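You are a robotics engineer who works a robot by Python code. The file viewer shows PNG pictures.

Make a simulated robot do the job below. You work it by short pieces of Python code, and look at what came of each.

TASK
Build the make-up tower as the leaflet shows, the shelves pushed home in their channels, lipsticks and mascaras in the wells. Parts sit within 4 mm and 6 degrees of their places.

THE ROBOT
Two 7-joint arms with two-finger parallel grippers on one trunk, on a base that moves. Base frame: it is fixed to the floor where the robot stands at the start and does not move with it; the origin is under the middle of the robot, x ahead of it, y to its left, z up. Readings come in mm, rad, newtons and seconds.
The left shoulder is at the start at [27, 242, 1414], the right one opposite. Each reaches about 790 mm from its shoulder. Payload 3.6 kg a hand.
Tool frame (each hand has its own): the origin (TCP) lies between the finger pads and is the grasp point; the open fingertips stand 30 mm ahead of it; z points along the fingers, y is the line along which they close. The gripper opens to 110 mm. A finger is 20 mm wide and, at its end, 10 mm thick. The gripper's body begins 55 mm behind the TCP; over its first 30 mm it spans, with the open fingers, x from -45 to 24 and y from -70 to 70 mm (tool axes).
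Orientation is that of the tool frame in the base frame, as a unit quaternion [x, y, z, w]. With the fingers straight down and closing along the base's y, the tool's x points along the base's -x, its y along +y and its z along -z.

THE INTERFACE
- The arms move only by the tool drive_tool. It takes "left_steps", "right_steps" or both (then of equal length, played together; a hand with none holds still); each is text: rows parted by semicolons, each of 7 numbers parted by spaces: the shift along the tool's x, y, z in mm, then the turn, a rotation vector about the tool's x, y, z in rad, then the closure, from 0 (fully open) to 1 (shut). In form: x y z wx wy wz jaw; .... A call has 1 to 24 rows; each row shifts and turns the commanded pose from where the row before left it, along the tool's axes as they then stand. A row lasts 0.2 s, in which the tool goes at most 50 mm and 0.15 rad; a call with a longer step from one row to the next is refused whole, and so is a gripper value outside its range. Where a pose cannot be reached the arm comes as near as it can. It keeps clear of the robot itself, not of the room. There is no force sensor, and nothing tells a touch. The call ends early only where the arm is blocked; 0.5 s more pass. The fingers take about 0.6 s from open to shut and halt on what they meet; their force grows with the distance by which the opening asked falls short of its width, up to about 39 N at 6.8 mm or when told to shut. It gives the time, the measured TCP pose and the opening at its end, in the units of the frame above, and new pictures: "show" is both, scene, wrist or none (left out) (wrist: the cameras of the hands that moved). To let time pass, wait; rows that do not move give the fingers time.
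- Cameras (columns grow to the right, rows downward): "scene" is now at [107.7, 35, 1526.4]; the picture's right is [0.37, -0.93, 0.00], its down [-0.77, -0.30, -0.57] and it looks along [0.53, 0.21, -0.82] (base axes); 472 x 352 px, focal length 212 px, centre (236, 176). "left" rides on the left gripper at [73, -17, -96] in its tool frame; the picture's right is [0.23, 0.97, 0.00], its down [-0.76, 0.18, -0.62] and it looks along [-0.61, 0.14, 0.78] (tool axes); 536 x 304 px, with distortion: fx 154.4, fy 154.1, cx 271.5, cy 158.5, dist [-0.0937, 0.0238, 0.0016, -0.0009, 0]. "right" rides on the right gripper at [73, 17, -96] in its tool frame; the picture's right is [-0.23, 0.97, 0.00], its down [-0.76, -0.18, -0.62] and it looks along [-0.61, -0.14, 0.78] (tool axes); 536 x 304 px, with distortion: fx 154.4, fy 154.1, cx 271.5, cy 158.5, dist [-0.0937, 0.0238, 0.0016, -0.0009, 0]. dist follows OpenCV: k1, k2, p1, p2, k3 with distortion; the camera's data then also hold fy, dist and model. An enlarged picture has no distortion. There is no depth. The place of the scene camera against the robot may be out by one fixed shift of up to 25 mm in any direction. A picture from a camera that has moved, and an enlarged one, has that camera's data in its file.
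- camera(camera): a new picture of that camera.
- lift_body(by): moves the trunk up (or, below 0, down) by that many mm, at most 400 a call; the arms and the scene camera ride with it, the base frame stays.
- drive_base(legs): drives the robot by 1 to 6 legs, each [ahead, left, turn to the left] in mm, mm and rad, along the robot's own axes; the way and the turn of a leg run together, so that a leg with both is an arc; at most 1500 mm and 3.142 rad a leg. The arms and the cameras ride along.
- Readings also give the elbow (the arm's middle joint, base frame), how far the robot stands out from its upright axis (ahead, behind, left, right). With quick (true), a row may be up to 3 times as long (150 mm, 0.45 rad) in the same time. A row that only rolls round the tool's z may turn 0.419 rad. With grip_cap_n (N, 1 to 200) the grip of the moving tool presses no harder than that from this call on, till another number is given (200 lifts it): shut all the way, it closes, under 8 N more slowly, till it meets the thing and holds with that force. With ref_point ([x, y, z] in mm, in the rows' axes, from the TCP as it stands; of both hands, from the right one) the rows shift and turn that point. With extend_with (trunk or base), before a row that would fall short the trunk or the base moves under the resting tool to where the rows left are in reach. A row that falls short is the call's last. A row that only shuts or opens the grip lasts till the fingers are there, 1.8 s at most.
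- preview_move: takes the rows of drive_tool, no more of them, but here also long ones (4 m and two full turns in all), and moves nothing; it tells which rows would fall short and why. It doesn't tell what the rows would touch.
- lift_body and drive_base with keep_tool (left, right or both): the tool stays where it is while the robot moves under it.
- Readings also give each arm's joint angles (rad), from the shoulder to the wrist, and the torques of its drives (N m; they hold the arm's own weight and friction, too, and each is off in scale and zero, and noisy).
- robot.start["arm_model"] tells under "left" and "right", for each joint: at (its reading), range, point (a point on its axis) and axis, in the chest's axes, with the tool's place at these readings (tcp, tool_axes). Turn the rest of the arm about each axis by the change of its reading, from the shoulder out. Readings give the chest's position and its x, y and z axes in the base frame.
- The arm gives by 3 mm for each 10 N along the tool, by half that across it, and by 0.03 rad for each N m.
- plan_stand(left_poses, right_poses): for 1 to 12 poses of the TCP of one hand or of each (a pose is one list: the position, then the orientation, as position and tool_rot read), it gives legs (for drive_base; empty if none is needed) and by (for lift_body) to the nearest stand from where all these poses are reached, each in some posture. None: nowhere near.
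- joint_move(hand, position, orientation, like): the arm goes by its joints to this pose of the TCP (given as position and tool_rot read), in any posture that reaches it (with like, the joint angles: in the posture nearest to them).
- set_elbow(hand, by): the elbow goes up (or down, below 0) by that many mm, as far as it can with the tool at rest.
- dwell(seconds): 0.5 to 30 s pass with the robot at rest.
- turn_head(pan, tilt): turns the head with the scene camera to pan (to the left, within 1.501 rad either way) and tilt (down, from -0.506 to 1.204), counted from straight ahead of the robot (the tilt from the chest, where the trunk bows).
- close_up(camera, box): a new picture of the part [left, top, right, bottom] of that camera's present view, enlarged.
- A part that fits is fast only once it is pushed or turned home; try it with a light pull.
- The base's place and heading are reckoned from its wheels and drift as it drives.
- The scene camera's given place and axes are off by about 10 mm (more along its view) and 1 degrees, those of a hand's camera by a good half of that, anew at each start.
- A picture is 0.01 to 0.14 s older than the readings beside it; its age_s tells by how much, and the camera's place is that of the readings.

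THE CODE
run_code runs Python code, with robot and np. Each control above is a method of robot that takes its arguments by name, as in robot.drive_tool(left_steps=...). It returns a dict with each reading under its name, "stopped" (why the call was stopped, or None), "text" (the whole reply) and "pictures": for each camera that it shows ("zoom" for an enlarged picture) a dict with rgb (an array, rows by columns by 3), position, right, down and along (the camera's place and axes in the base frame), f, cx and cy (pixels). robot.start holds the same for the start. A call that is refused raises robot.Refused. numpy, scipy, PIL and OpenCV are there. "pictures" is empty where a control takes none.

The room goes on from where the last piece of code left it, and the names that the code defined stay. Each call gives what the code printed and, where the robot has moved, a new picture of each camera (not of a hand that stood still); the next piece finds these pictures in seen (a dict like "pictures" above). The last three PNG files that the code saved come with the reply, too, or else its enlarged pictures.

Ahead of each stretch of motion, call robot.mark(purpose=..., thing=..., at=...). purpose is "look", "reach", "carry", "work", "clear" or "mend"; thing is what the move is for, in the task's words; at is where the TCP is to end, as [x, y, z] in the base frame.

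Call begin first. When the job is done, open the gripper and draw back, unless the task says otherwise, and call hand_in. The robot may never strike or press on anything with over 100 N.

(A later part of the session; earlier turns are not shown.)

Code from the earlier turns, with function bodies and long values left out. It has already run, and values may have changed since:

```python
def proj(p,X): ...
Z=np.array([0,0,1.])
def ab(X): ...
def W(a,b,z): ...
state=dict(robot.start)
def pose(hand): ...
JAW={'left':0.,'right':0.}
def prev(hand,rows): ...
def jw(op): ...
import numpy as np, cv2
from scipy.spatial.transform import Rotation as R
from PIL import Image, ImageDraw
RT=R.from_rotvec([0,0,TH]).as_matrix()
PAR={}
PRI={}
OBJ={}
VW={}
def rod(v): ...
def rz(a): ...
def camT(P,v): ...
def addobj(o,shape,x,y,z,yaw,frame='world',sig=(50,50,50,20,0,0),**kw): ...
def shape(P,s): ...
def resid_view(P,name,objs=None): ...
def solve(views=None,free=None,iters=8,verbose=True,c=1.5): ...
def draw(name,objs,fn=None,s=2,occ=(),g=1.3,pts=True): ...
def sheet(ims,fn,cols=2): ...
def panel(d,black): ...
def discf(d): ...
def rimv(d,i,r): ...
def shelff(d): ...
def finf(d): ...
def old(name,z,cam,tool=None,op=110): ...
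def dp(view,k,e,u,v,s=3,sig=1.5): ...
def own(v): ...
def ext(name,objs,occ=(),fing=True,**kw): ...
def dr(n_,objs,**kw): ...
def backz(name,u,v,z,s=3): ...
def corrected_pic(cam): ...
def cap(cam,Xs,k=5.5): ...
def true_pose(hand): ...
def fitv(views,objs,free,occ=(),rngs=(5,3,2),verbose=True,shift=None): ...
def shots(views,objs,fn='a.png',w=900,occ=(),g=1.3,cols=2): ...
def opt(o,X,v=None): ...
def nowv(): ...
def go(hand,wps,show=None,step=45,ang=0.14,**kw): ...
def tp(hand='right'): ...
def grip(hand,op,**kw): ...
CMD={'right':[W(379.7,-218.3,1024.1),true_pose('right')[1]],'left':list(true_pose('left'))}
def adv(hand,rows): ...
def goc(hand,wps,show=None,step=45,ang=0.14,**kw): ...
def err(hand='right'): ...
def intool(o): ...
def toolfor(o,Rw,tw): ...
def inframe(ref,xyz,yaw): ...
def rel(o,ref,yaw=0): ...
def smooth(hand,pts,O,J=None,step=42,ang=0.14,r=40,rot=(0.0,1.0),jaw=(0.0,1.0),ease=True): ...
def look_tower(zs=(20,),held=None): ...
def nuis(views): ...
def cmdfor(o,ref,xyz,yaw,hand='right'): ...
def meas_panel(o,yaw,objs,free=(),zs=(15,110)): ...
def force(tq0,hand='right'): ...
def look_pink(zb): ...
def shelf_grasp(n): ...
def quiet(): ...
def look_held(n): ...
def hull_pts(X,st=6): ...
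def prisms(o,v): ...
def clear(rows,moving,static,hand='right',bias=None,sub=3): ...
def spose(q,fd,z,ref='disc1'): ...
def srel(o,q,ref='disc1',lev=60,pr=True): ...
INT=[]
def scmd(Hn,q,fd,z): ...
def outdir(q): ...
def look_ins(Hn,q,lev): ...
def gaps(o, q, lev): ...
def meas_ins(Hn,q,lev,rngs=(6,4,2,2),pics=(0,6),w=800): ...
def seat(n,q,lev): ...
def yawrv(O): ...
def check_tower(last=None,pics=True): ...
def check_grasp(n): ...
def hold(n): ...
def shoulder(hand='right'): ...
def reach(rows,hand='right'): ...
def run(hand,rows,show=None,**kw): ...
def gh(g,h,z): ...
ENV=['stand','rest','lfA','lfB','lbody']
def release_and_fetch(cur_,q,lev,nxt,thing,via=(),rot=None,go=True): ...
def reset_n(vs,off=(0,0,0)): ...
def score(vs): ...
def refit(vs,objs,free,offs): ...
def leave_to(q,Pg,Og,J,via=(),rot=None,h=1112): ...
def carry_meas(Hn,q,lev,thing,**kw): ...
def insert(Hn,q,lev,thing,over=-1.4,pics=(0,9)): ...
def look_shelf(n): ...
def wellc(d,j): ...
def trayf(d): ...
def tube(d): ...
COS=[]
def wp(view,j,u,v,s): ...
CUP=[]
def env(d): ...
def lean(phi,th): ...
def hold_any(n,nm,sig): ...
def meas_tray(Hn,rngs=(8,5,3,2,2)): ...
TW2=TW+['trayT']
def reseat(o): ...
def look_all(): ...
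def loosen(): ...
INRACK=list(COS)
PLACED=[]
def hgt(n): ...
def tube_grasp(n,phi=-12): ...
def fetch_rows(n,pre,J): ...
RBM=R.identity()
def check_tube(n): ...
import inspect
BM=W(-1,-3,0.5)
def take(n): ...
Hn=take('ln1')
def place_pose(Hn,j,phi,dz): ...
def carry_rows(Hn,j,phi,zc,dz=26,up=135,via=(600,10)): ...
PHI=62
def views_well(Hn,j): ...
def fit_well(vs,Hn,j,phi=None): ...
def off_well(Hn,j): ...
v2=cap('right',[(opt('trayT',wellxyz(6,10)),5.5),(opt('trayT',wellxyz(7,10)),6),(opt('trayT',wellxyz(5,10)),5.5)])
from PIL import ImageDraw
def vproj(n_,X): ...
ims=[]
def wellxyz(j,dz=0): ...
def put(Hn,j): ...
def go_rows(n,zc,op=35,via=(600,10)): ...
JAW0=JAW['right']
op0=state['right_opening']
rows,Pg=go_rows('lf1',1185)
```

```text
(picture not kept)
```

```python
def end_clear(n,phi,th,static,op=35):
    O=lean(phi,th);Pg=opt(n,[0,0,hgt(n)-14])-O.apply([0,0,17])
    c0=CMD['right'];op0=state['right_opening'];state['right_opening']=op
    CMD['right']=[Pg+Z*1,O]
    import io,contextlib
    with contextlib.redirect_stdout(io.StringIO()):
        res=clear([np.r_[O.inv().apply(-Z),0,0,0,0]],['rfA','rfB','rbody'],static,sub=1);dd=reach([np.zeros(7)])
    CMD['right']=c0;state['right_opening']=op0
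    return [int(v[0]) for v in res.values()],int(dd[0])
order=['lf1','ln3','lf3','mn0','mf0','mn2','mf2']
for i,n in enumerate(order):
    st=[x for x in order[i+1:]]
    if not st: continue
    for th in (32,28):
        print(n,th,[(phi,)+end_clear(n,phi,th,st) for phi in(-20,-12,-5,0,5)])
quiet()
```

```text
lf1 32 [(-20, [9, 8, 9], 552), (-12, [10, 10, 4], 551), (-5, [11, 11, 5], 552), (0, [11, 11, 9], 554), (5, [11, 11, 5], 557)]
lf1 28 [(-20, [9, 8, 10], 561), (-12, [10, 10, 7], 561), (-5, [11, 11, 9], 562), (0, [11, 11, 12], 563), (5, [11, 11, 9], 566)]
ln3 32 [(-20, [37, 8, 18], 516), (-12, [36, 10, 21], 519), (-5, [37, 11, 22], 523), (0, [37, 11, 24], 527), (5, [37, 11, 25], 532)]
ln3 28 [(-20, [38, 8, 18], 526), (-12, [38, 10, 20], 528), (-5, [39, 11, 22], 532), (0, [39, 11, 23], 535), (5, [39, 11, 26], 539)]
lf3 32 [(-20, [36, 8, 9], 581), (-12, [45, 10, 13], 583), (-5, [55, 11, 14], 586), (0, [62, 11, 10], 590), (5, [62, 11, 5], 594)]
lf3 28 [(-20, [40, 8, 15], 591), (-12, [45, 10, 15], 593), (-5, [55, 11, 15], 596), (0, [62, 11, 13], 599), (5, [62, 11, 9], 603)]
mn0 32 [(-20, [38, 35, 61], 464), (-12, [37, 37, 57], 462), (-5, [38, 38, 53], 462), (0, [38, 38, 51], 464), (5, [38, 38, 49], 466)]
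mn0 28 [(-20, [39, 37, 60], 473), (-12, [39, 39, 57], 472), (-5, [39, 39, 54], 472), (0, [40, 40, 52], 473), (5, [39, 39, 49], 475)]
mf0 32 [(-20, [57, 108, 58], 535), (-12, [61, 112, 52], 533), (-5, [63, 114, 45], 533), (0, [63, 114, 39], 534), (5, [57, 108, 35], 536)]
mf0 28 [(-20, [57, 108, 58], 545), (-12, [61, 112, 52], 543), (-5, [63, 113, 45], 543), (0, [63, 114, 39], 544), (5, [57, 108, 37], 546)]
mn2 32 [(-20, [38, 35, 69], 488), (-12, [37, 37, 71], 489), (-5, [38, 38, 72], 492), (0, [38, 38, 72], 495), (5, [38, 38, 72], 499)]
mn2 28 [(-20, [39, 37, 69], 497), (-12, [39, 39, 69], 498), (-5, [39, 39, 69], 501), (0, [40, 40, 70], 504), (5, [40, 40, 69], 508)]
at 173 s; pictures: q.png
```

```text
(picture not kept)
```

```python
GP={n:(-12,32) for n in COS};GP['lf1']=(0,28)
def tube_grasp(n,phi=None):
    O=lean(*GP[n]);return opt(n,[0,0,hgt(n)-14])-O.apply([0,0,17]),O
def place_pose(Hn,j,phi,dz):
    return toolfor(Hn,*inframe('trayT',wellxyz(j,dz),phi-GP[Hn[:-1]][0]+16.46))
def release_go(n,zc,op=35,doit=True,thing='lipstick',thing2='lipstick',minc=5):
    JAW0=JAW['right'];JAW['right']=jw(op);op0=state['right_opening'];state['right_opening']=op
    rows,Pg=go_rows(n,zc,op);dd=reach(rows)
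    res=clear(rows,['rfA','rfB','rbody'],TW2+INT+INRACK+PLACED+ENV,bias=BM);t=prev('right',rows);print(len(rows),t)
    JAW['right']=JAW0;state['right_opening']=op0
    assert min(v.min() for v in res.values())>=minc and 'every row' in t
    if not doit: return
    p,o=CMD['right']
    robot.mark(purpose='clear',thing=thing,at=[float(x) for x in np.r_[p[:2],zc]])
    grip('right',op)
    robot.mark(purpose='reach',thing=thing2,at=[float(x) for x in Pg])
    run('right',rows)
release_go('lf1',1185)
vs,d=check_tube('lf1')
vt=cap('scene',[(opt('trayT',[0,0,30]),5)])
shots([vs[0],vs[3],vt[0]],INRACK+CUP+PLACED+['trayT'],w=900)
```

```text
wrist dist [429, 431, 414, 393, 376, 361, 350, 342, 341, 346, 358, 377, 400, 426, 455, 486, 517, 542, 552, 560, 565]
  clear rfA [9, 11, 23, 45, 76, 74, 70, 70, 74, 73, 79, 110, 135, 110, 83, 59, 58, 24, 12, 9, 8]
  clear rfB [8, 7, 21, 31, 53, 69, 84, 78, 79, 73, 69, 76, 105, 110, 83, 59, 58, 22, 11, 9, 8]
  clear rbody [49, 63, 86, 92, 103, 111, 132, 140, 146, 139, 129, 115, 108, 122, 152, 134, 108, 72, 41, 23, 12]
21 every row is in reach
R625 shift (-4, 1); R626 shift (-5, 2); R627 shift (-4, 1); 
  at [ 793.77 -162.82  927.49] act-cmd [-0.54 -2.52 -0.94] mrad [ 1.4  0.2 -1.9] op 35.1
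  res [0.28, 0.34, 0.31, 0.16] tube off in tool axes [-0.13 -0.39 -1.56] elbow [ 436. -196. 1200.]
at 178 s; pictures: scene, right, a.png
```

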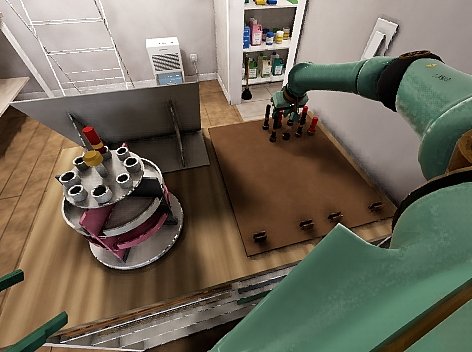

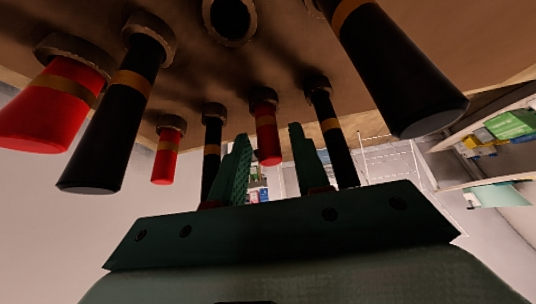

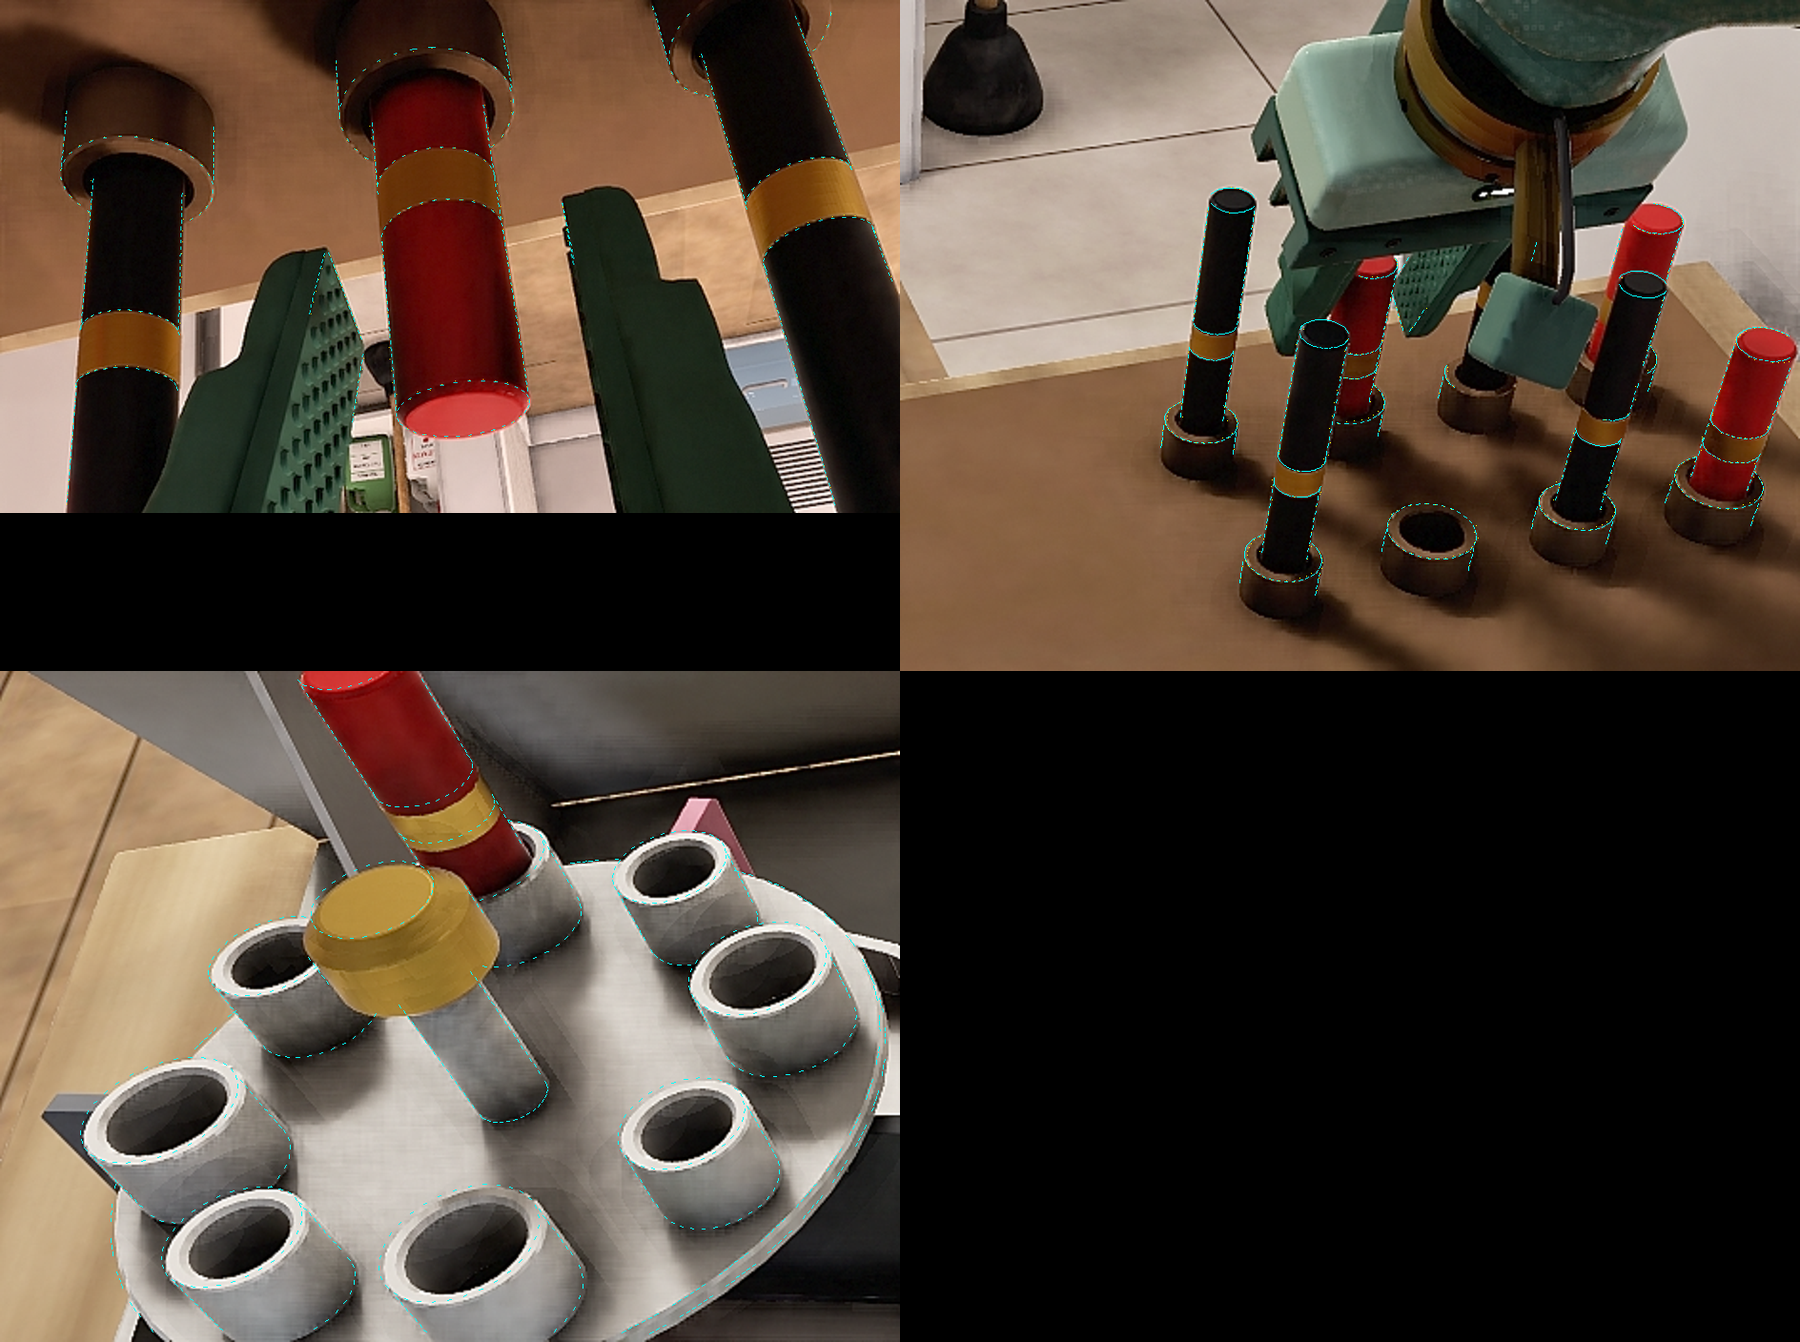

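```python
def check_placed(free,shotit=True):
    vt=cap('scene',[(opt('trayT',[0,0,40]),4.5)]+[(opt(n,[0,0,45]),6) for n in free])+cap('left',[(opt('trayT',[0,0,40]),4)])
    objs=['trayT']+PLACED
    for i,rng in enumerate((8,6,4,3,2)):
        for n_ in vt: ext(n_,objs,occ=['blackT','pinkT'],rng=rng,sig=1.3 if VW[n_]['cam']!='left' else 2,fing=False)
        solve(vt,free=['n_']+([f+'.' for f in free] if i>=1 else []),iters=4,verbose=False,c=max(.8,rng/3))
    print('  res',[round(float(np.median(abs(resid_view(PAR,n_)))),2) for n_ in vt])
    for n in free: print('  ',n,[round(float(PAR[n+'.'+k]-PRI[n+'.'+k][0]),2) for k in('x','y','z','rx','ry')])
    if shotit: shots([vt[0],vt[1],vt[-1]],objs,occ=['blackT','pinkT'])
    return vt
vt=check_placed(['ln1P'])
```

```text
res [0.27, 0.37, 0.42]
   ln1P [-1.18, -1.1, -1.89, -2.25, 2.07]
at 178 s; pictures: a.png
```

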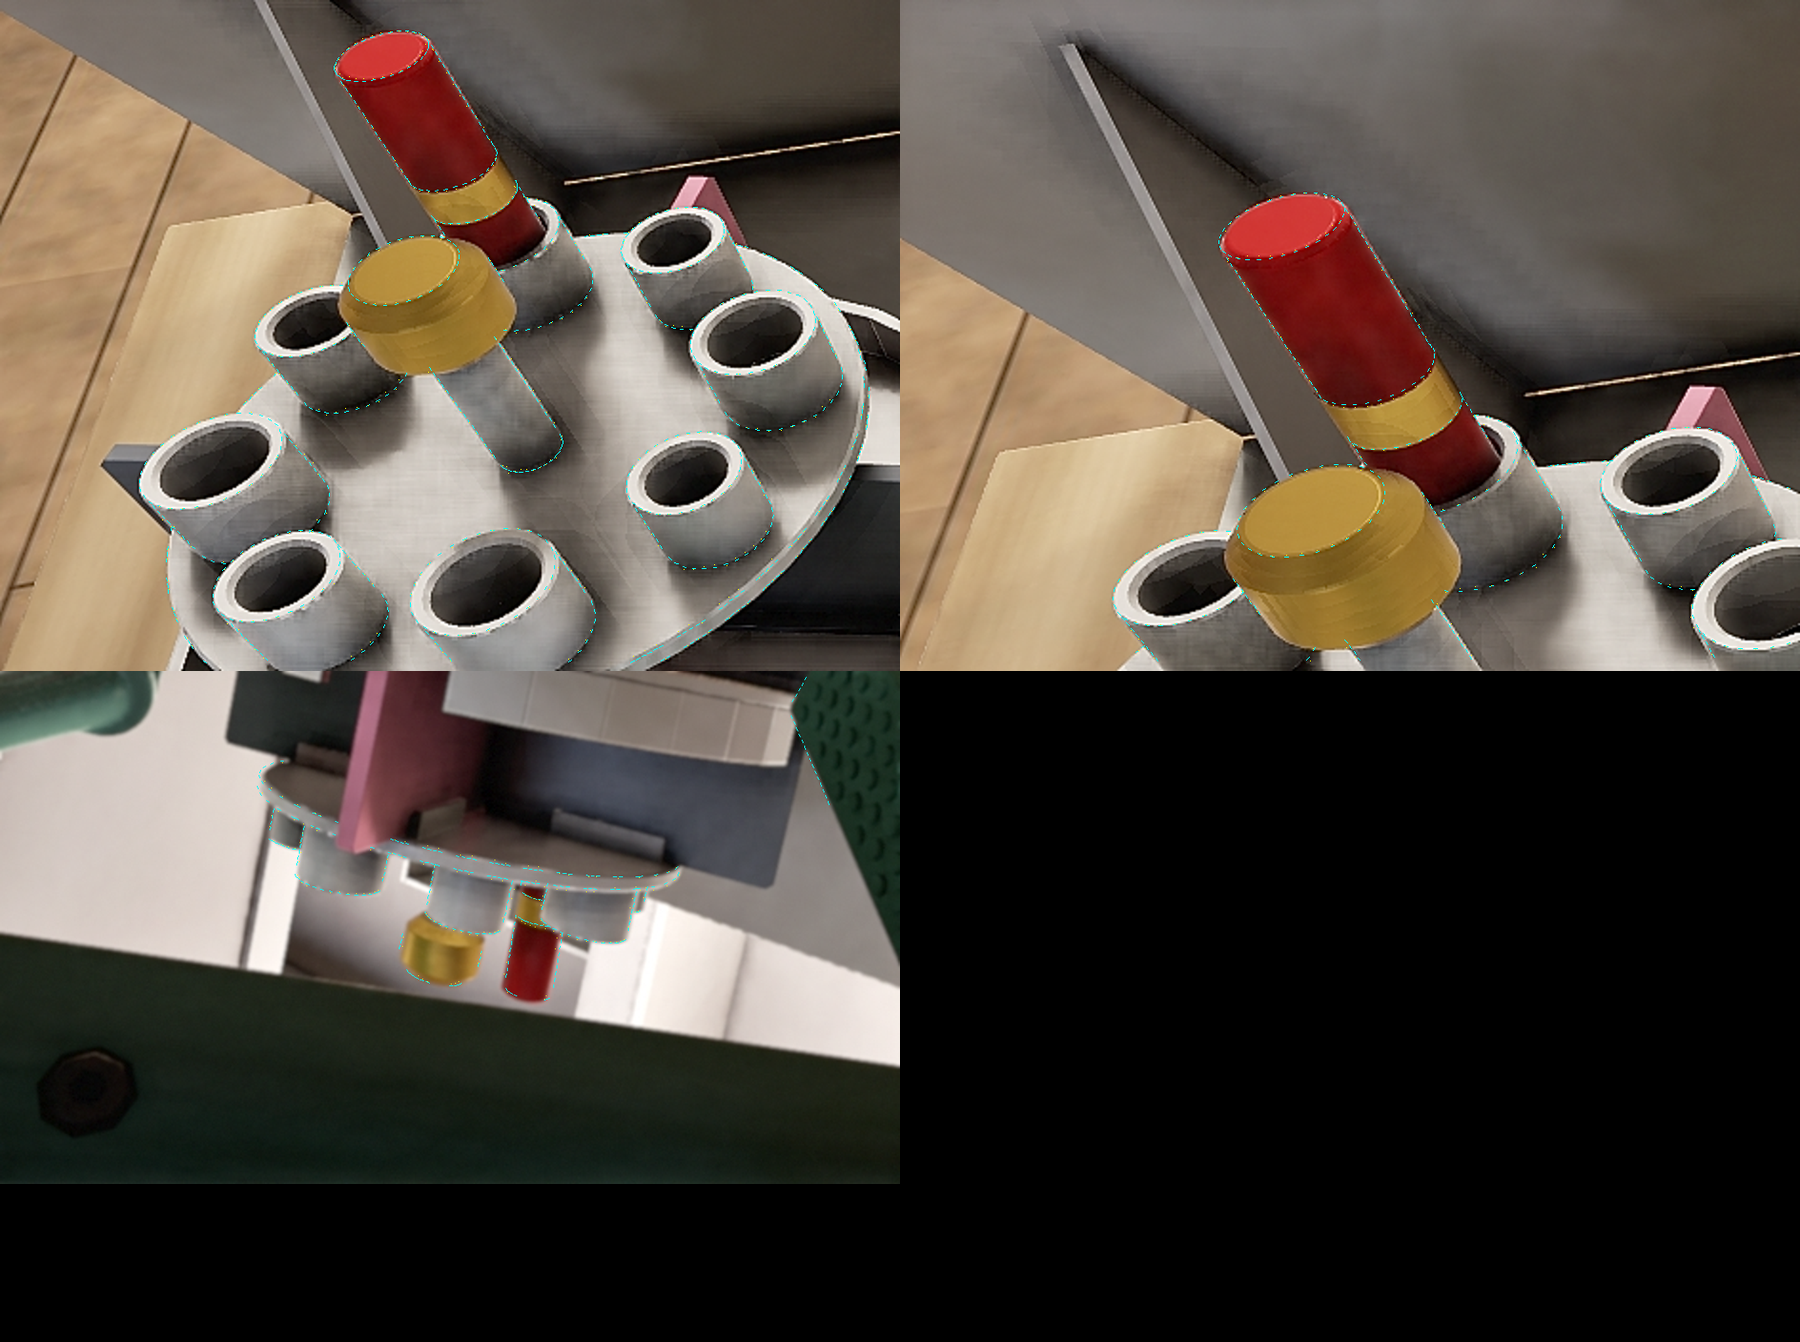

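```python
import cv2
names=[k for k in VW if k.startswith('S')][-8:];print(names)
def rectify(n_,X0,size=(60,90),res=10):
    v=VW[n_];Rc,tc=camT(PAR,v);dv=X0-tc;dv[2]=0;dv/=np.linalg.norm(dv);rt=np.cross(dv,Z)
    u,w=np.meshgrid(np.arange(-size[0]/2,size[0]/2,1/res),np.arange(size[1]-10,-10,-1/res))
    X=X0+u.reshape(-1,1)*rt+w.reshape(-1,1)*Z;q=vproj(n_,X).astype(np.float32)
    im=cv2.remap(v['rgb'],q[:,0].reshape(u.shape),q[:,1].reshape(u.shape),cv2.INTER_CUBIC);return Image.fromarray((255*(im/255.)**(1/1.4)).astype(np.uint8))
X0=opt('trayT',wellxyz(0))
held=[k for k in names if k<'S625' and k>='S615'];print(held)
ims=[rectify(held[-2],X0),rectify(vt[1],X0),rectify(vt[-1],X0)]
for im in ims:
    D_=ImageDraw.Draw(im)
    for z in range(0,80,10): D_.line([0,(80-z)*10,600,(80-z)*10],fill=(0,255,0))
    for x in(300-93,300+93): D_.line([x,0,x,900],fill=(0,255,255))
sheet(ims,'a.png',3)
```

```text
['S615', 'S616', 'S620', 'S621', 'S628', 'S629', 'S630', 'S631']
['S615', 'S616', 'S620', 'S621']
at 178 s; pictures: a.png
```

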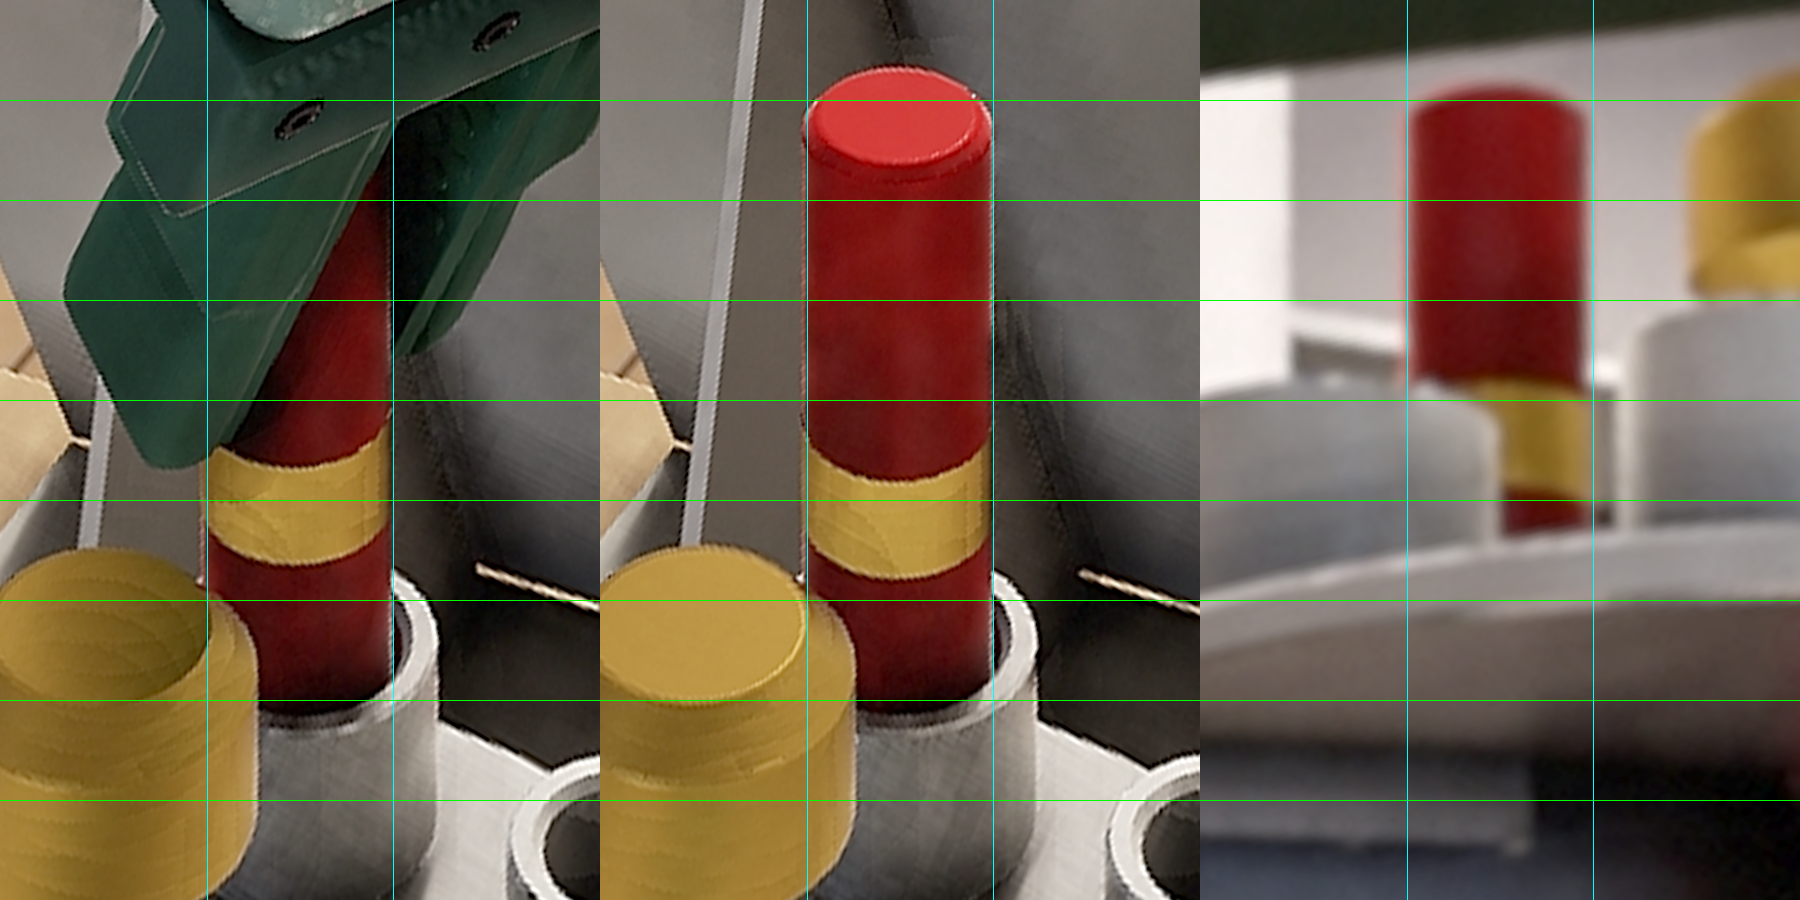

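```python
def wellxyz(j,dz=0):
    return np.r_[wellc(shape(PAR,'tray')[3],j)[:2],4.0+dz]
def upright(nm,j):
    for k,v in zip(('x','y','z','rx','ry'),list(wellxyz(j))+[0,0]):
        PAR[nm+'.'+k]=float(v);PRI[nm+'.'+k]=(float(v),{'x':.4,'y':.4,'z':1,'rx':.4,'ry':.4}[k])
upright('ln1P',0)
def put(Hn,j):
    nm=Hn[:-1]+'P';addobj(nm,OBJ[Hn]['shape'],*wellxyz(j),0,frame='trayT',sig=(.4,.4,1,0,.4,.4));PLACED.append(nm);return nm
def close_on(n,d):
    dy=d[1] if abs(d[1])>0.8 else 0;dx=d[0] if abs(d[0])>2 else 0
    if dx or dy: run('right',[np.r_[dx,dy,0,0,0,0,jw(26 if n[0]=='l' else 23)],np.r_[np.zeros(6),1.0]])
    else: grip('right',0)
    vs,d=check_tube(n);print('  ',[(k,round(float(PAR[n+'.'+k]),2)) for k in('rx','ry')]);return vs,d
vs,d=close_on('lf1',d)
Hn=take('lf1')
BT=W(-1.4,-2.1,0)
rows,Pd=carry_rows(Hn,2,PHI,1203,dz=24)
reach(rows);res=clear(rows,[Hn,'rfA','rfB','rbody'],TW2+INT+INRACK+PLACED+ENV);print(len(rows),prev('right',rows))
shots([vs[0],vs[3]],INRACK+CUP+[Hn],w=800)
```

```text
R633 shift (-5, 2); R634 shift (-5, 2); R635 shift (-5, 2); 
  at [ 793.85 -162.55  927.24] act-cmd [-0.45 -2.24 -1.19] mrad [ 2.4  0.6 -0.4] op 17.5
  res [0.34, 0.37, 0.33, 0.17] tube off in tool axes [-0.28 -0.06 -1.76] elbow [ 437. -194. 1200.]
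   [('rx', 0.17), ('ry', -0.42)]
  wrist dist [558, 550, 540, 521, 496, 467, 440, 414, 391, 372, 358, 349, 347, 350, 358, 369, 384, 400, 419, 438, 440, 438]
  clear lf1H [9, 32, 30, 23, 45, 71, 91, 111, 131, 115, 81, 73, 83, 94, 85, 60, 59, 23, 23, 18, 17, 7]
  clear rfA [23, 23, 27, 43, 73, 80, 101, 130, 118, 91, 90, 93, 96, 91, 96, 87, 63, 46, 46, 35, 33, 27]
  clear rfB [17, 17, 21, 43, 73, 81, 109, 126, 93, 85, 89, 102, 96, 98, 96, 84, 56, 47, 46, 41, 40, 32]
  clear rbody [15, 30, 56, 92, 129, 159, 136, 117, 124, 137, 151, 160, 166, 155, 137, 129, 121, 115, 115, 108, 80, 62]
22 every row is in reach
at 178 s; pictures: scene, right, a.png
```

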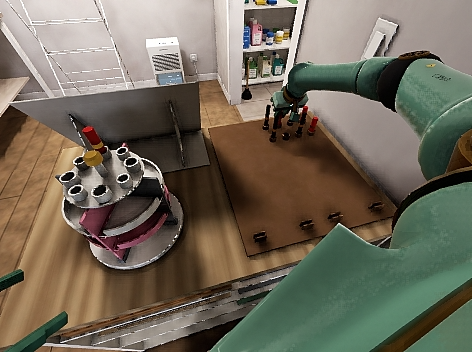

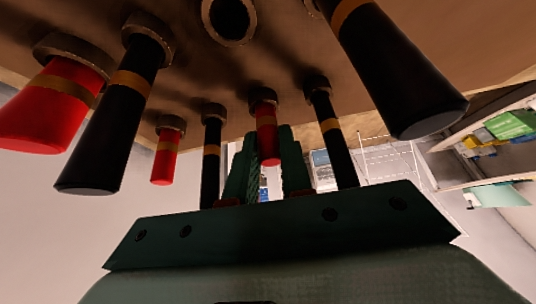

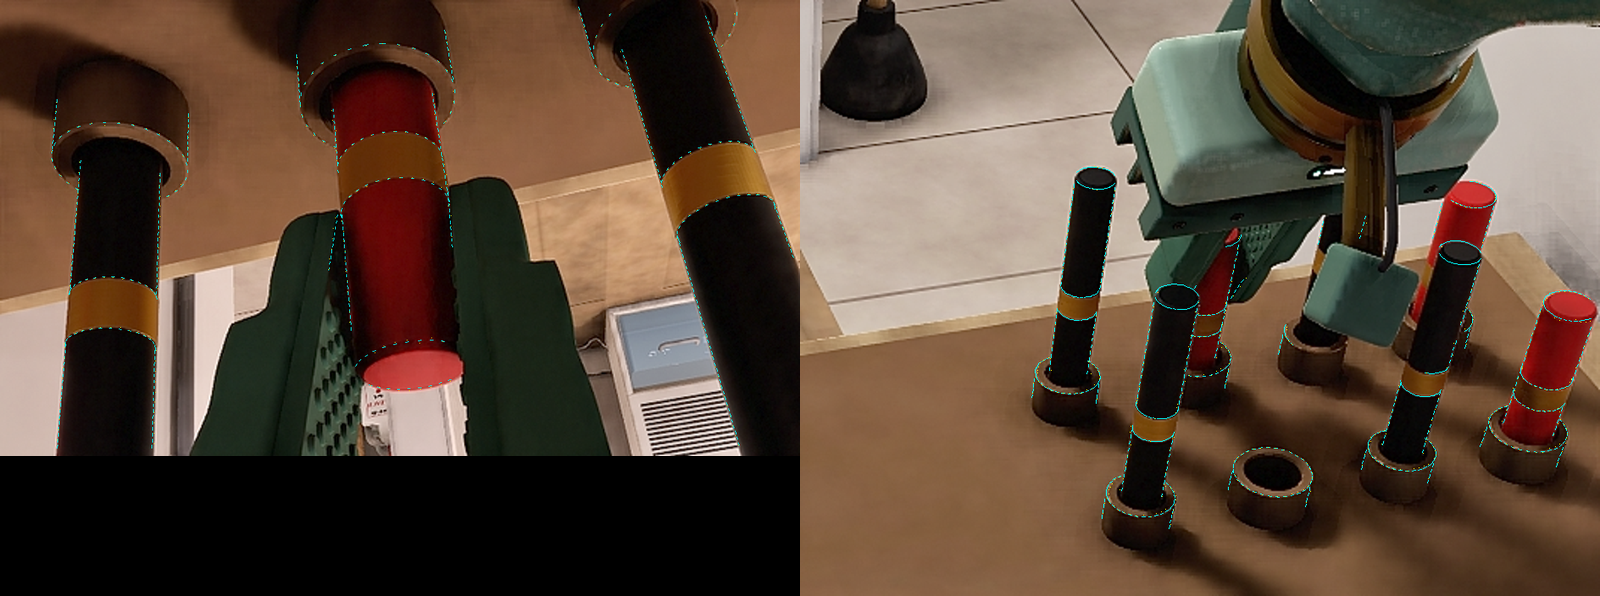

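```python
robot.mark(purpose='carry',thing='lipstick',at=[float(x) for x in Pd])
run('right',rows)
j=2;vs=views_well(Hn,j);d,ax=fit_well(vs,Hn,j)
shots([vs[0],vs[3]],['trayT',Hn]+PLACED,w=900,occ=['blackT','pinkT'])
```

```text
res [0.28, 0.24, 0.31, 0.27, 0.23]
  at [ 484.88  402.45 1149.78] act-cmd [-0.8  -2.81  0.24] mrad [2.1 2.9 3.3] op 17.5
  bottom-wellfloor (a,b,z) [ 0.26 -0.55 24.48] tilt deg (a,b) [ 0.02 -0.32] in hand [-0.09, 0.15, 0.24, -0.13, -0.35]
at 184 s; pictures: scene, right, a.png
```

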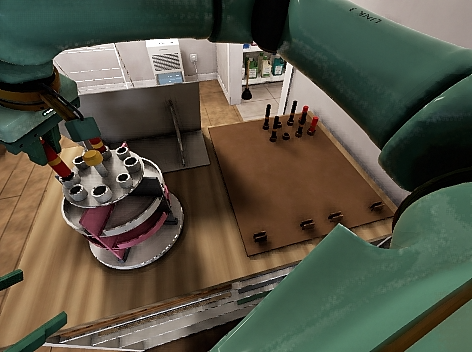

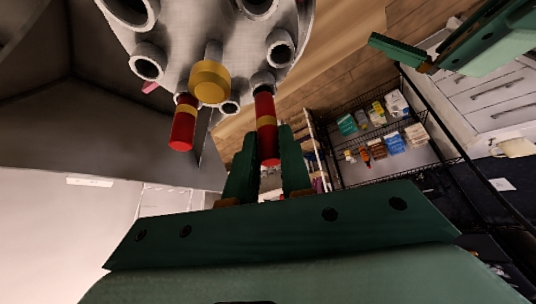

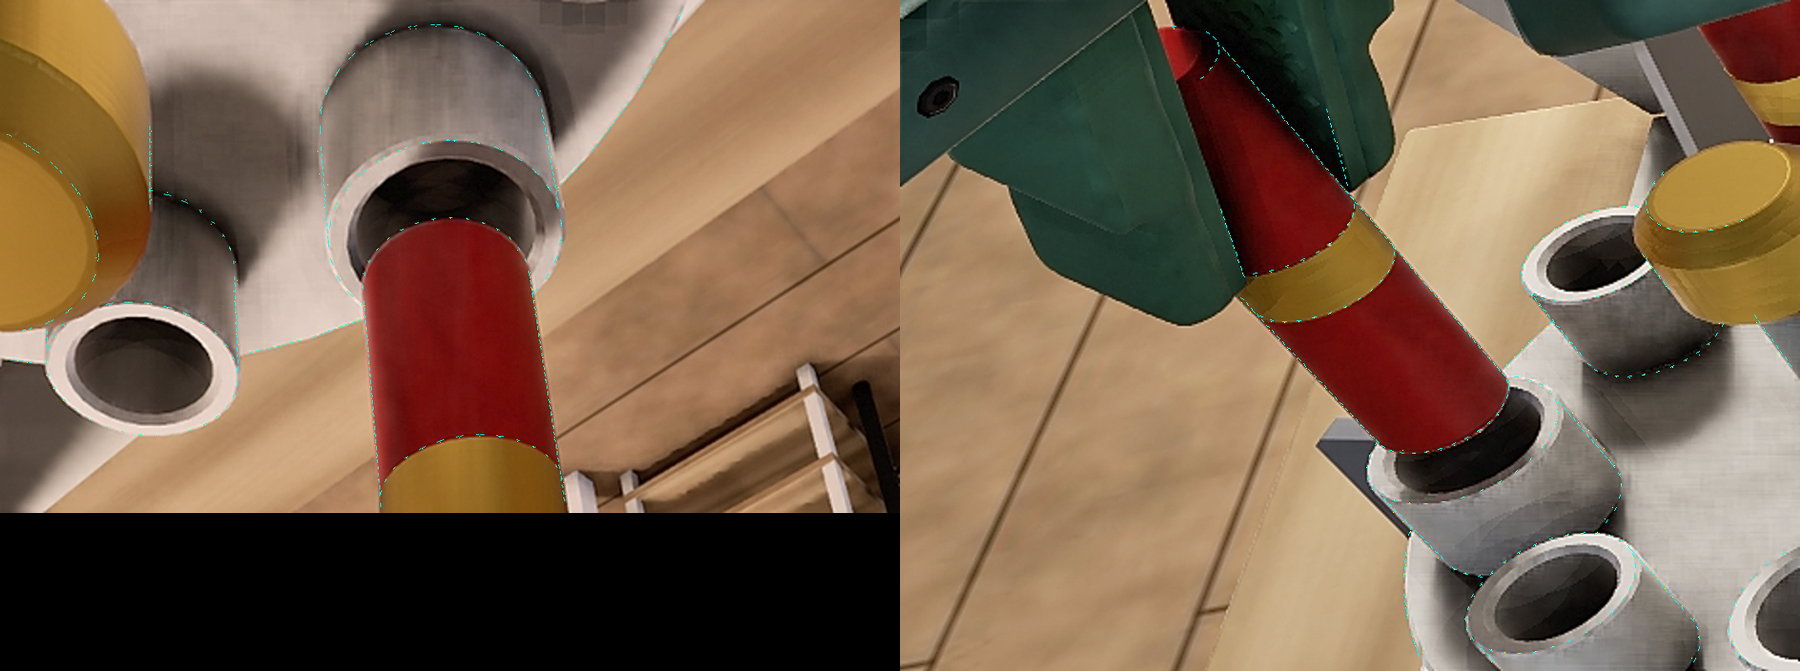

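```python
def lower(Hn,j,d,extra=1.0):
    tq0=np.array(state['right_joint torques']);p,o=CMD['right']
    P1=p+W(-d[0],-d[1],-min(4,d[2]-20));Pn=p+W(-d[0],-d[1],-d[2]-extra)
    robot.mark(purpose='carry',thing='lipstick' if Hn[0]=='l' else 'mascara',at=[float(x) for x in Pn])
    goc('right',[(P1,o,None,8),(Pn,o,None,8)]);force(tq0)
    vs=views_well(Hn,j);d,ax=fit_well(vs,Hn,j)
    shots([vs[0],vs[3]],['trayT',Hn]+PLACED,w=900,occ=['blackT','pinkT']);return vs,d
vs,d=lower(Hn,j,d)
```

```text
hand pushes (a,b,z) N [-0.3 -0.4 -5.6] Nm [ 0.22 -0.17  0.05]
  res [0.39, 0.27, 0.34, 0.3, 0.26]
  at [ 483.9   402.72 1126.1 ] act-cmd [-1.52 -3.09  2.04] mrad [ 3.7 -0.   2.9] op 17.5
  bottom-wellfloor (a,b,z) [-0.67 -0.22  1.05] tilt deg (a,b) [-0.16 -0.53] in hand [-0.21, 0.26, 0.47, -0.09, -0.45]
at 185 s; pictures: scene, right, a.png
```

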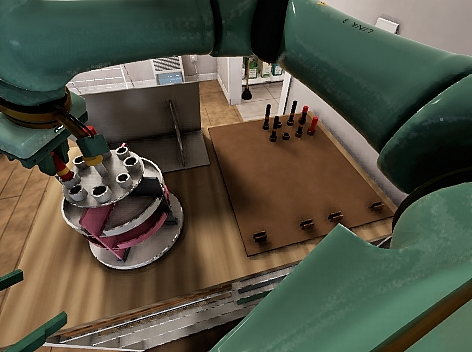

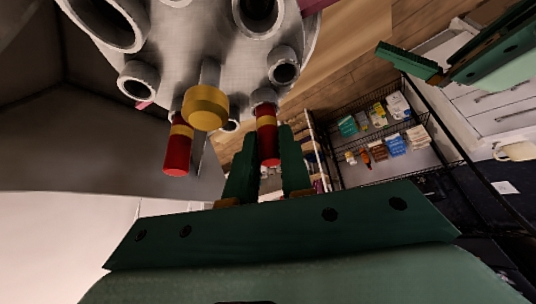

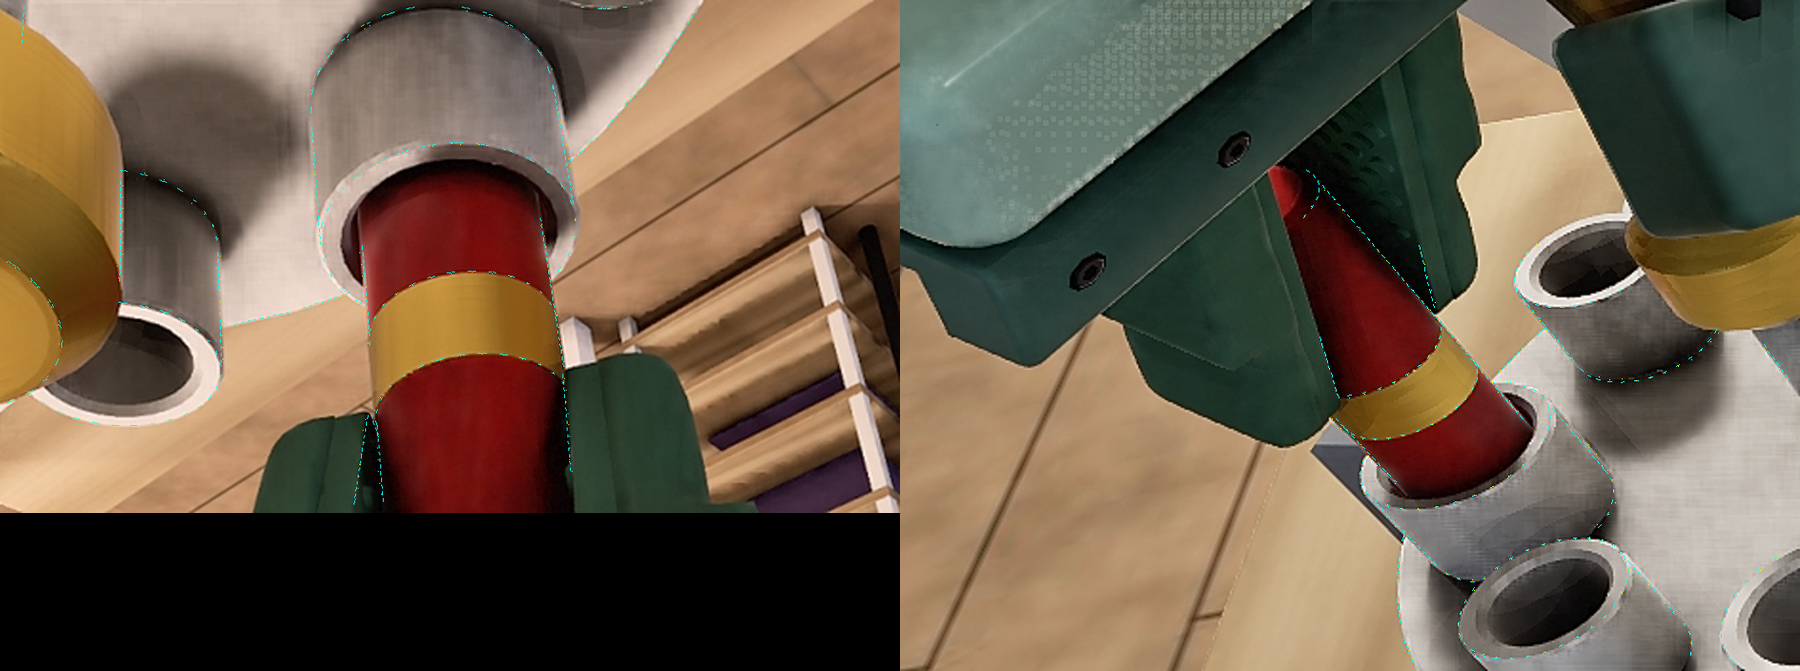

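```python
print({k:v for k,v in state.items() if k not in('pictures','text')})
s=shoulder('right')[0];e=np.array(state['right_elbow']);p,o=pose('right');w=p-190*o.apply([0,0,1])
print('shoulder',ab(s).round(),'elbow',ab(e).round(),'wrist',ab(w).round(),np.linalg.norm(e-s),np.linalg.norm(w-e))
x,y,h=state['robot x, y, heading'];print('elbow in robot axes',rz(-h)@(e-[x,y,0]))
quiet()
```

```text
{'stopped': None, 'time_s': 185.1, 'left_position': [172.3, 538.6, 1001.8], 'left_tool_rot': [0.226, 0.848, -0.123, 0.462], 'left_opening': 109.9, 'left_joint angles': [0.021, 0.642, -0.112, 2.26, 1.716, -1.41, -0.279], 'left_joint torques': [5.08, 4.22, 3.83, 5.21, 0.5, 0.8, -0.04], 'left_elbow': [-232.5, 553.2, 1008.9], 'right_position': [364.2, 515.2, 1126.0], 'right_tool_rot': [-0.605, 0.76, 0.151, 0.185], 'right_opening': 17.5, 'right_joint angles': [1.731, 0.332, -1.552, 1.744, 1.737, -1.485, 1.237], 'right_joint torques': [16.12, 0.89, 8.87, 0.35, 0.11, 0.02, 0.04], 'right_elbow': [463.9, 164.5, 1286.2], 'trunk travel left (down, up)': [-379.0, 384.0], 'robot x, y, heading': [-7.3, 182.2, 0.685], 'stands out': [530.0, 278.0, 501.0, 370.0], 'chest position': [14.8, 204.0, 1263.0], 'chest axes': [[0.7699, 0.632, -0.0881], [-0.6345, 0.7729, -0.0003], [0.068, 0.0561, 0.9961]], 'head pan, tilt': [-0.682, 0.869], 'arm_model': {'left': {'at': [0.61558, 1.09834, -0.65014, 2.1499, 2.03593, -2.22582, 1.61687], 'range': [[-1.15192, 2.96706], [-0.40143, 2.56563], [-2.56563, 2.56563], [0.03491, 2.51327], [-2.86234, 2.86234], [-2.86234, 2.86234], [-3.00197, 3.00197]], 'point': [[19.5, 173.5, 0.3], [19.5, 241.5, 0.3], [44.1, 324.9, -34.5], [129.6, 511.3, -115.0], [212.2, 462.5, -103.5], [341.6, 321.9, -60.4], [342.7, 321.9, -115.4]], 'axis': [[0.0, -1.0, -0.0001], [0.8162, -0.0001, 0.5778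], [-0.2629, -0.8905, 0.3713], [-0.0846, -0.3621, -0.9283], [-0.6605, 0.7179, -0.2198], [-0.8749, 0.0395, 0.4827], [-0.0201, -0.0002, 0.9998]], 'slides': [False, False, False, False, False, False, False], 'tcp': [345.4, 321.9, -250.4], 'tool_axes': [[-0.9998, -0.0003, -0.0201], [-0.0003, 1.0, 0.0002], [0.0201, 0.0002, -0.9998]]}, 'right': {'at': [1.10392, 0.31346, -1.4118, 2.1197, 1.98671, -2.26579, 2.53963], 'range': [[-1.15192, 2.96706], [-0.40143, 2.56563], [-2.56563, 2.56563], [0.03491, 2.51327], [-2.86234, 2.86234], [-2.86234, 2.86234], [-3.00197, 3.00197]], 'point': [[19.5, -173.9, 0.2], [19.5, -241.9, 0.2], [99.0, -270.8, -39.8], [294.6, -310.7, -133.2], [307.1, -215.4, -122.8], [277.6, -27.0, -78.3], [278.7, -27.0, -133.3]], 'axis': [[0.0, -1.0, -0.0001], [-0.4498, 0.0001, -0.8931], [0.8496, -0.3083, -0.428], [0.4005, -0.1508, 0.9038], [-0.1506, 0.9621, 0.2273], [0.5005, 0.7139, -0.4897], [0.0205, 0.0004, -0.9998]], 'slides': [False, False, False, False, False, False, False], 'tcp': [281.5, -26.9, -268.3], 'tool_axes': [[-0.9998, 0.0001, -0.0205], [0.0001, 1.0, 0.0004], [0.0205, 0.0004, -0.9998]]}}, "left joints allow a turn about the tool's z of": [2.094, -3.84], "right joints allow a turn about the tool's z of": [1.745, -4.189], 'right hand out of reach, approached as far as the arm can': 'row 12 (row 12: joint 4 at its end (1 is at the shoulder); short by 31.0 mm and 0.017 rad)'}
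shoulder [ 185.  -19. 1262.] elbow [ 491.   39. 1286.] wrist [ 445.  325. 1294.] 312.4090145927536 290.0113752914758
elbow in robot axes [ 353.708 -311.823 1286.2  ]
at 185 s; pictures: q.png
```

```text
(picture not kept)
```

```python
def elbow_worst(rows,hand='right'):
    p,o=CMD[hand];s=ab(shoulder(hand)[0]);out=[];ea=[]
    for r_ in rows:
        p=p+o.apply(r_[:3]);o=o*R.from_rotvec(r_[3:6]);w=ab(p-190*o.apply([0,0,1]));D=np.linalg.norm(w-s);u=(w-s)/D
        l=(312**2+D*D-290**2)/(2*D);rr=np.sqrt(max(312**2-l*l,0));out.append(s[1]+l*u[1]-rr*np.sqrt(1-u[1]**2))
    print('  elbow b worst',np.round(out).astype(int).tolist());return min(out)
pc=corrected_pic('scene')
def onb(u,v,b):
    dr=np.array(pc['along'])+(u-pc['cx'])/pc['f']*np.array(pc['right'])+(v-pc['cy'])/pc['f']*np.array(pc['down']);c=ab(pc['position']);dr=ab(dr);return (c+dr*(b-c[1])/dr[1]).round()
print([onb(u,v,-358) for u,v in((378,17),(398,24),(381,68),(362,59))])
JAW0=JAW['right'];JAW['right']=jw(35)
for n in('ln1','ln3','lf3'):
    rows,Pg=go_rows(n,1185);print(n,len(rows));elbow_worst(rows)
def go_rows(n,zc,op=35,via=None):
    p,o=CMD['right'];Pg,Og=tube_grasp(n);via=via or VIA[n]
    return smooth('right',[np.r_[p[:2],zc],W(*via,zc-15),Pg+Z*105-BM,Pg+Z*30-BM,Pg-BM],RBM*Og,jw(op),r=[26,150,60,14],rot=(0.12,0.75)),Pg
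for via in((660,30),(700,10),(720,-20)):
    for n in('ln3','lf3'):
        rows,Pg=go_rows(n,1185,via=via);print(n,via,len(rows));elbow_worst(rows)
JAW['right']=JAW0;quiet()
```

```text
[array([ 734., -358., 1219.]), array([ 663., -358., 1220.]), array([ 648., -358., 1123.]), array([ 727., -358., 1117.])]
ln1 21
  elbow b worst [41, 36, -1, -37, -72, -106, -139, -170, -198, -222, -242, -257, -267, -272, -273, -274, -274, -270, -265, -259, -256]
ln3 23
  elbow b worst [41, 36, -1, -39, -74, -109, -143, -174, -203, -228, -249, -265, -278, -286, -291, -294, -295, -296, -294, -289, -283, -277, -273]
lf3 24
  elbow b worst [41, 37, 0, -38, -74, -108, -142, -173, -202, -227, -247, -262, -273, -278, -280, -279, -276, -271, -264, -252, -235, -222, -211, -203]
ln3 (660, 30) 23
  elbow b worst [41, 36, 0, -35, -68, -100, -129, -156, -181, -203, -222, -238, -252, -263, -272, -279, -284, -288, -290, -288, -283, -277, -273]
lf3 (660, 30) 24
  elbow b worst [41, 37, 3, -33, -65, -97, -126, -153, -178, -199, -217, -231, -243, -251, -257, -259, -260, -258, -255, -247, -234, -222, -211, -203]
ln3 (700, 10) 23
  elbow b worst [41, 36, 0, -34, -66, -97, -125, -150, -172, -191, -209, -224, -238, -250, -260, -269, -277, -284, -288, -288, -283, -277, -273]
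lf3 (700, 10) 24
  elbow b worst [41, 37, 3, -31, -63, -93, -120, -146, -168, -187, -204, -217, -229, -238, -244, -249, -251, -251, -250, -244, -233, -222, -211, -203]
ln3 (720, -20) 23
  elbow b worst [41, 36, 0, -35, -67, -97, -125, -150, -172, -191, -206, -221, -233, -245, -256, -265, -273, -282, -287, -288, -283, -277, -273]
lf3 (720, -20) 24
  elbow b worst [41, 37, 3, -32, -63, -93, -121, -146, -168, -186, -202, -215, -226, -235, -241, -245, -248, -249, -248, -243, -233, -222, -211, -203]
at 185 s; pictures: q.png
```

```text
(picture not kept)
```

```python
def wall_gap(rows,hand='right'):
    p,o=CMD[hand];B=np.array([[x,y,z] for x in(-45,24) for y in(-72,72) for z in(-55,-115)],float);out=[]
    for r_ in rows:
        p=p+o.apply(r_[:3]);o=o*R.from_rotvec(r_[3:6]);out.append(min((RT.T@(p+o.apply(B)).T)[1].min(),ab(p-190*o.apply([0,0,1]))[1]-60)+358)
    print('  hand-wall gap',np.round(out).astype(int).tolist()[-9:]);return min(out)
def go_rows(n,zc,op=35,via=None):
    p,o=CMD['right'];Pg,Og=tube_grasp(n);via=via or VIA[n]
    return smooth('right',[np.r_[p[:2],zc],W(*via,zc-15),Pg+Z*92-BM,Pg+Z*30-BM,Pg-BM],RBM*Og,jw(op),r=[26,150,50,14],rot=(0.12,0.75)),Pg
JAW0=JAW['right'];JAW['right']=jw(35)
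for g in((-12,32),(-16,26),(-16,22),(-20,22),(-16,18)):
    GP['ln3']=g;print(g,end_clear('ln3',*g,['lf3','mn2','mf2','mn0']))
    rows,Pg=go_rows('ln3',1185,via=(670,25));elbow_worst(rows);wall_gap(rows)
rows,Pg=go_rows('lf3',1185,via=(670,25));elbow_worst(rows);wall_gap(rows)
JAW['right']=JAW0;quiet()
```

```text
(-12, 32) ([36, 10, 21], 519)
  elbow b worst [41, 37, 1, -34, -66, -97, -127, -153, -177, -198, -217, -233, -247, -259, -268, -275, -281, -286, -289, -288, -283, -277, -273]
  hand-wall gap [208, 171, 135, 99, 63, 32, 23, 23, 23]
(-16, 26) ([37, 9, 19], 531)
  elbow b worst [41, 37, 1, -33, -65, -95, -124, -149, -172, -192, -210, -226, -239, -250, -259, -266, -271, -276, -279, -278, -273, -267, -263]
  hand-wall gap [206, 170, 134, 98, 62, 31, 22, 22, 22]
(-16, 22) ([39, 9, 19], 542)
  elbow b worst [41, 37, 1, -33, -65, -94, -122, -148, -170, -190, -207, -222, -235, -246, -254, -260, -265, -270, -272, -271, -265, -259, -255]
  hand-wall gap [206, 168, 132, 96, 60, 29, 20, 20, 20]
(-20, 22) ([39, 8, 19], 541)
  elbow b worst [41, 37, 1, -33, -64, -94, -121, -146, -169, -188, -206, -220, -233, -244, -252, -258, -263, -268, -271, -269, -264, -258, -253]
  hand-wall gap [205, 168, 133, 97, 61, 30, 21, 21, 21]
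(-16, 18) ([40, 9, 20], 554)
  elbow b worst [41, 37, 1, -33, -64, -94, -121, -146, -168, -187, -204, -219, -231, -241, -249, -255, -259, -264, -265, -262, -256, -250, -245]
  hand-wall gap [205, 167, 131, 95, 59, 27, 19, 19, 19]
  elbow b worst [41, 36, -1, -37, -70, -102, -132, -158, -182, -202, -219, -233, -243, -251, -255, -257, -256, -255, -249, -237, -223, -212, -203]
  hand-wall gap [204, 169, 134, 99, 65, 34, 23, 23, 23]
at 185 s; pictures: q.png
```

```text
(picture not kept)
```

```python
v3=cap('scene',[(W(690,-358,1170),5),(W(800,-358,860),4)])
print(state['head pan, tilt'])
pr=corrected_pic('right');print(proj(pr,W(690,-358,1170)), (W(690,-358,1170)-pr['position'])@np.array(pr['along']))
pl=corrected_pic('left');print(proj(pl,W(690,-358,1170)), (W(690,-358,1170)-pl['position'])@np.array(pl['along']))
shots(v3,None,w=950,g=1.0)
```

```text
[-0.682, 0.869]
[[539.163 195.686]] -348.4268131985375
[[200.401 160.811]] 938.8064181541006
at 185 s; pictures: a.png
```

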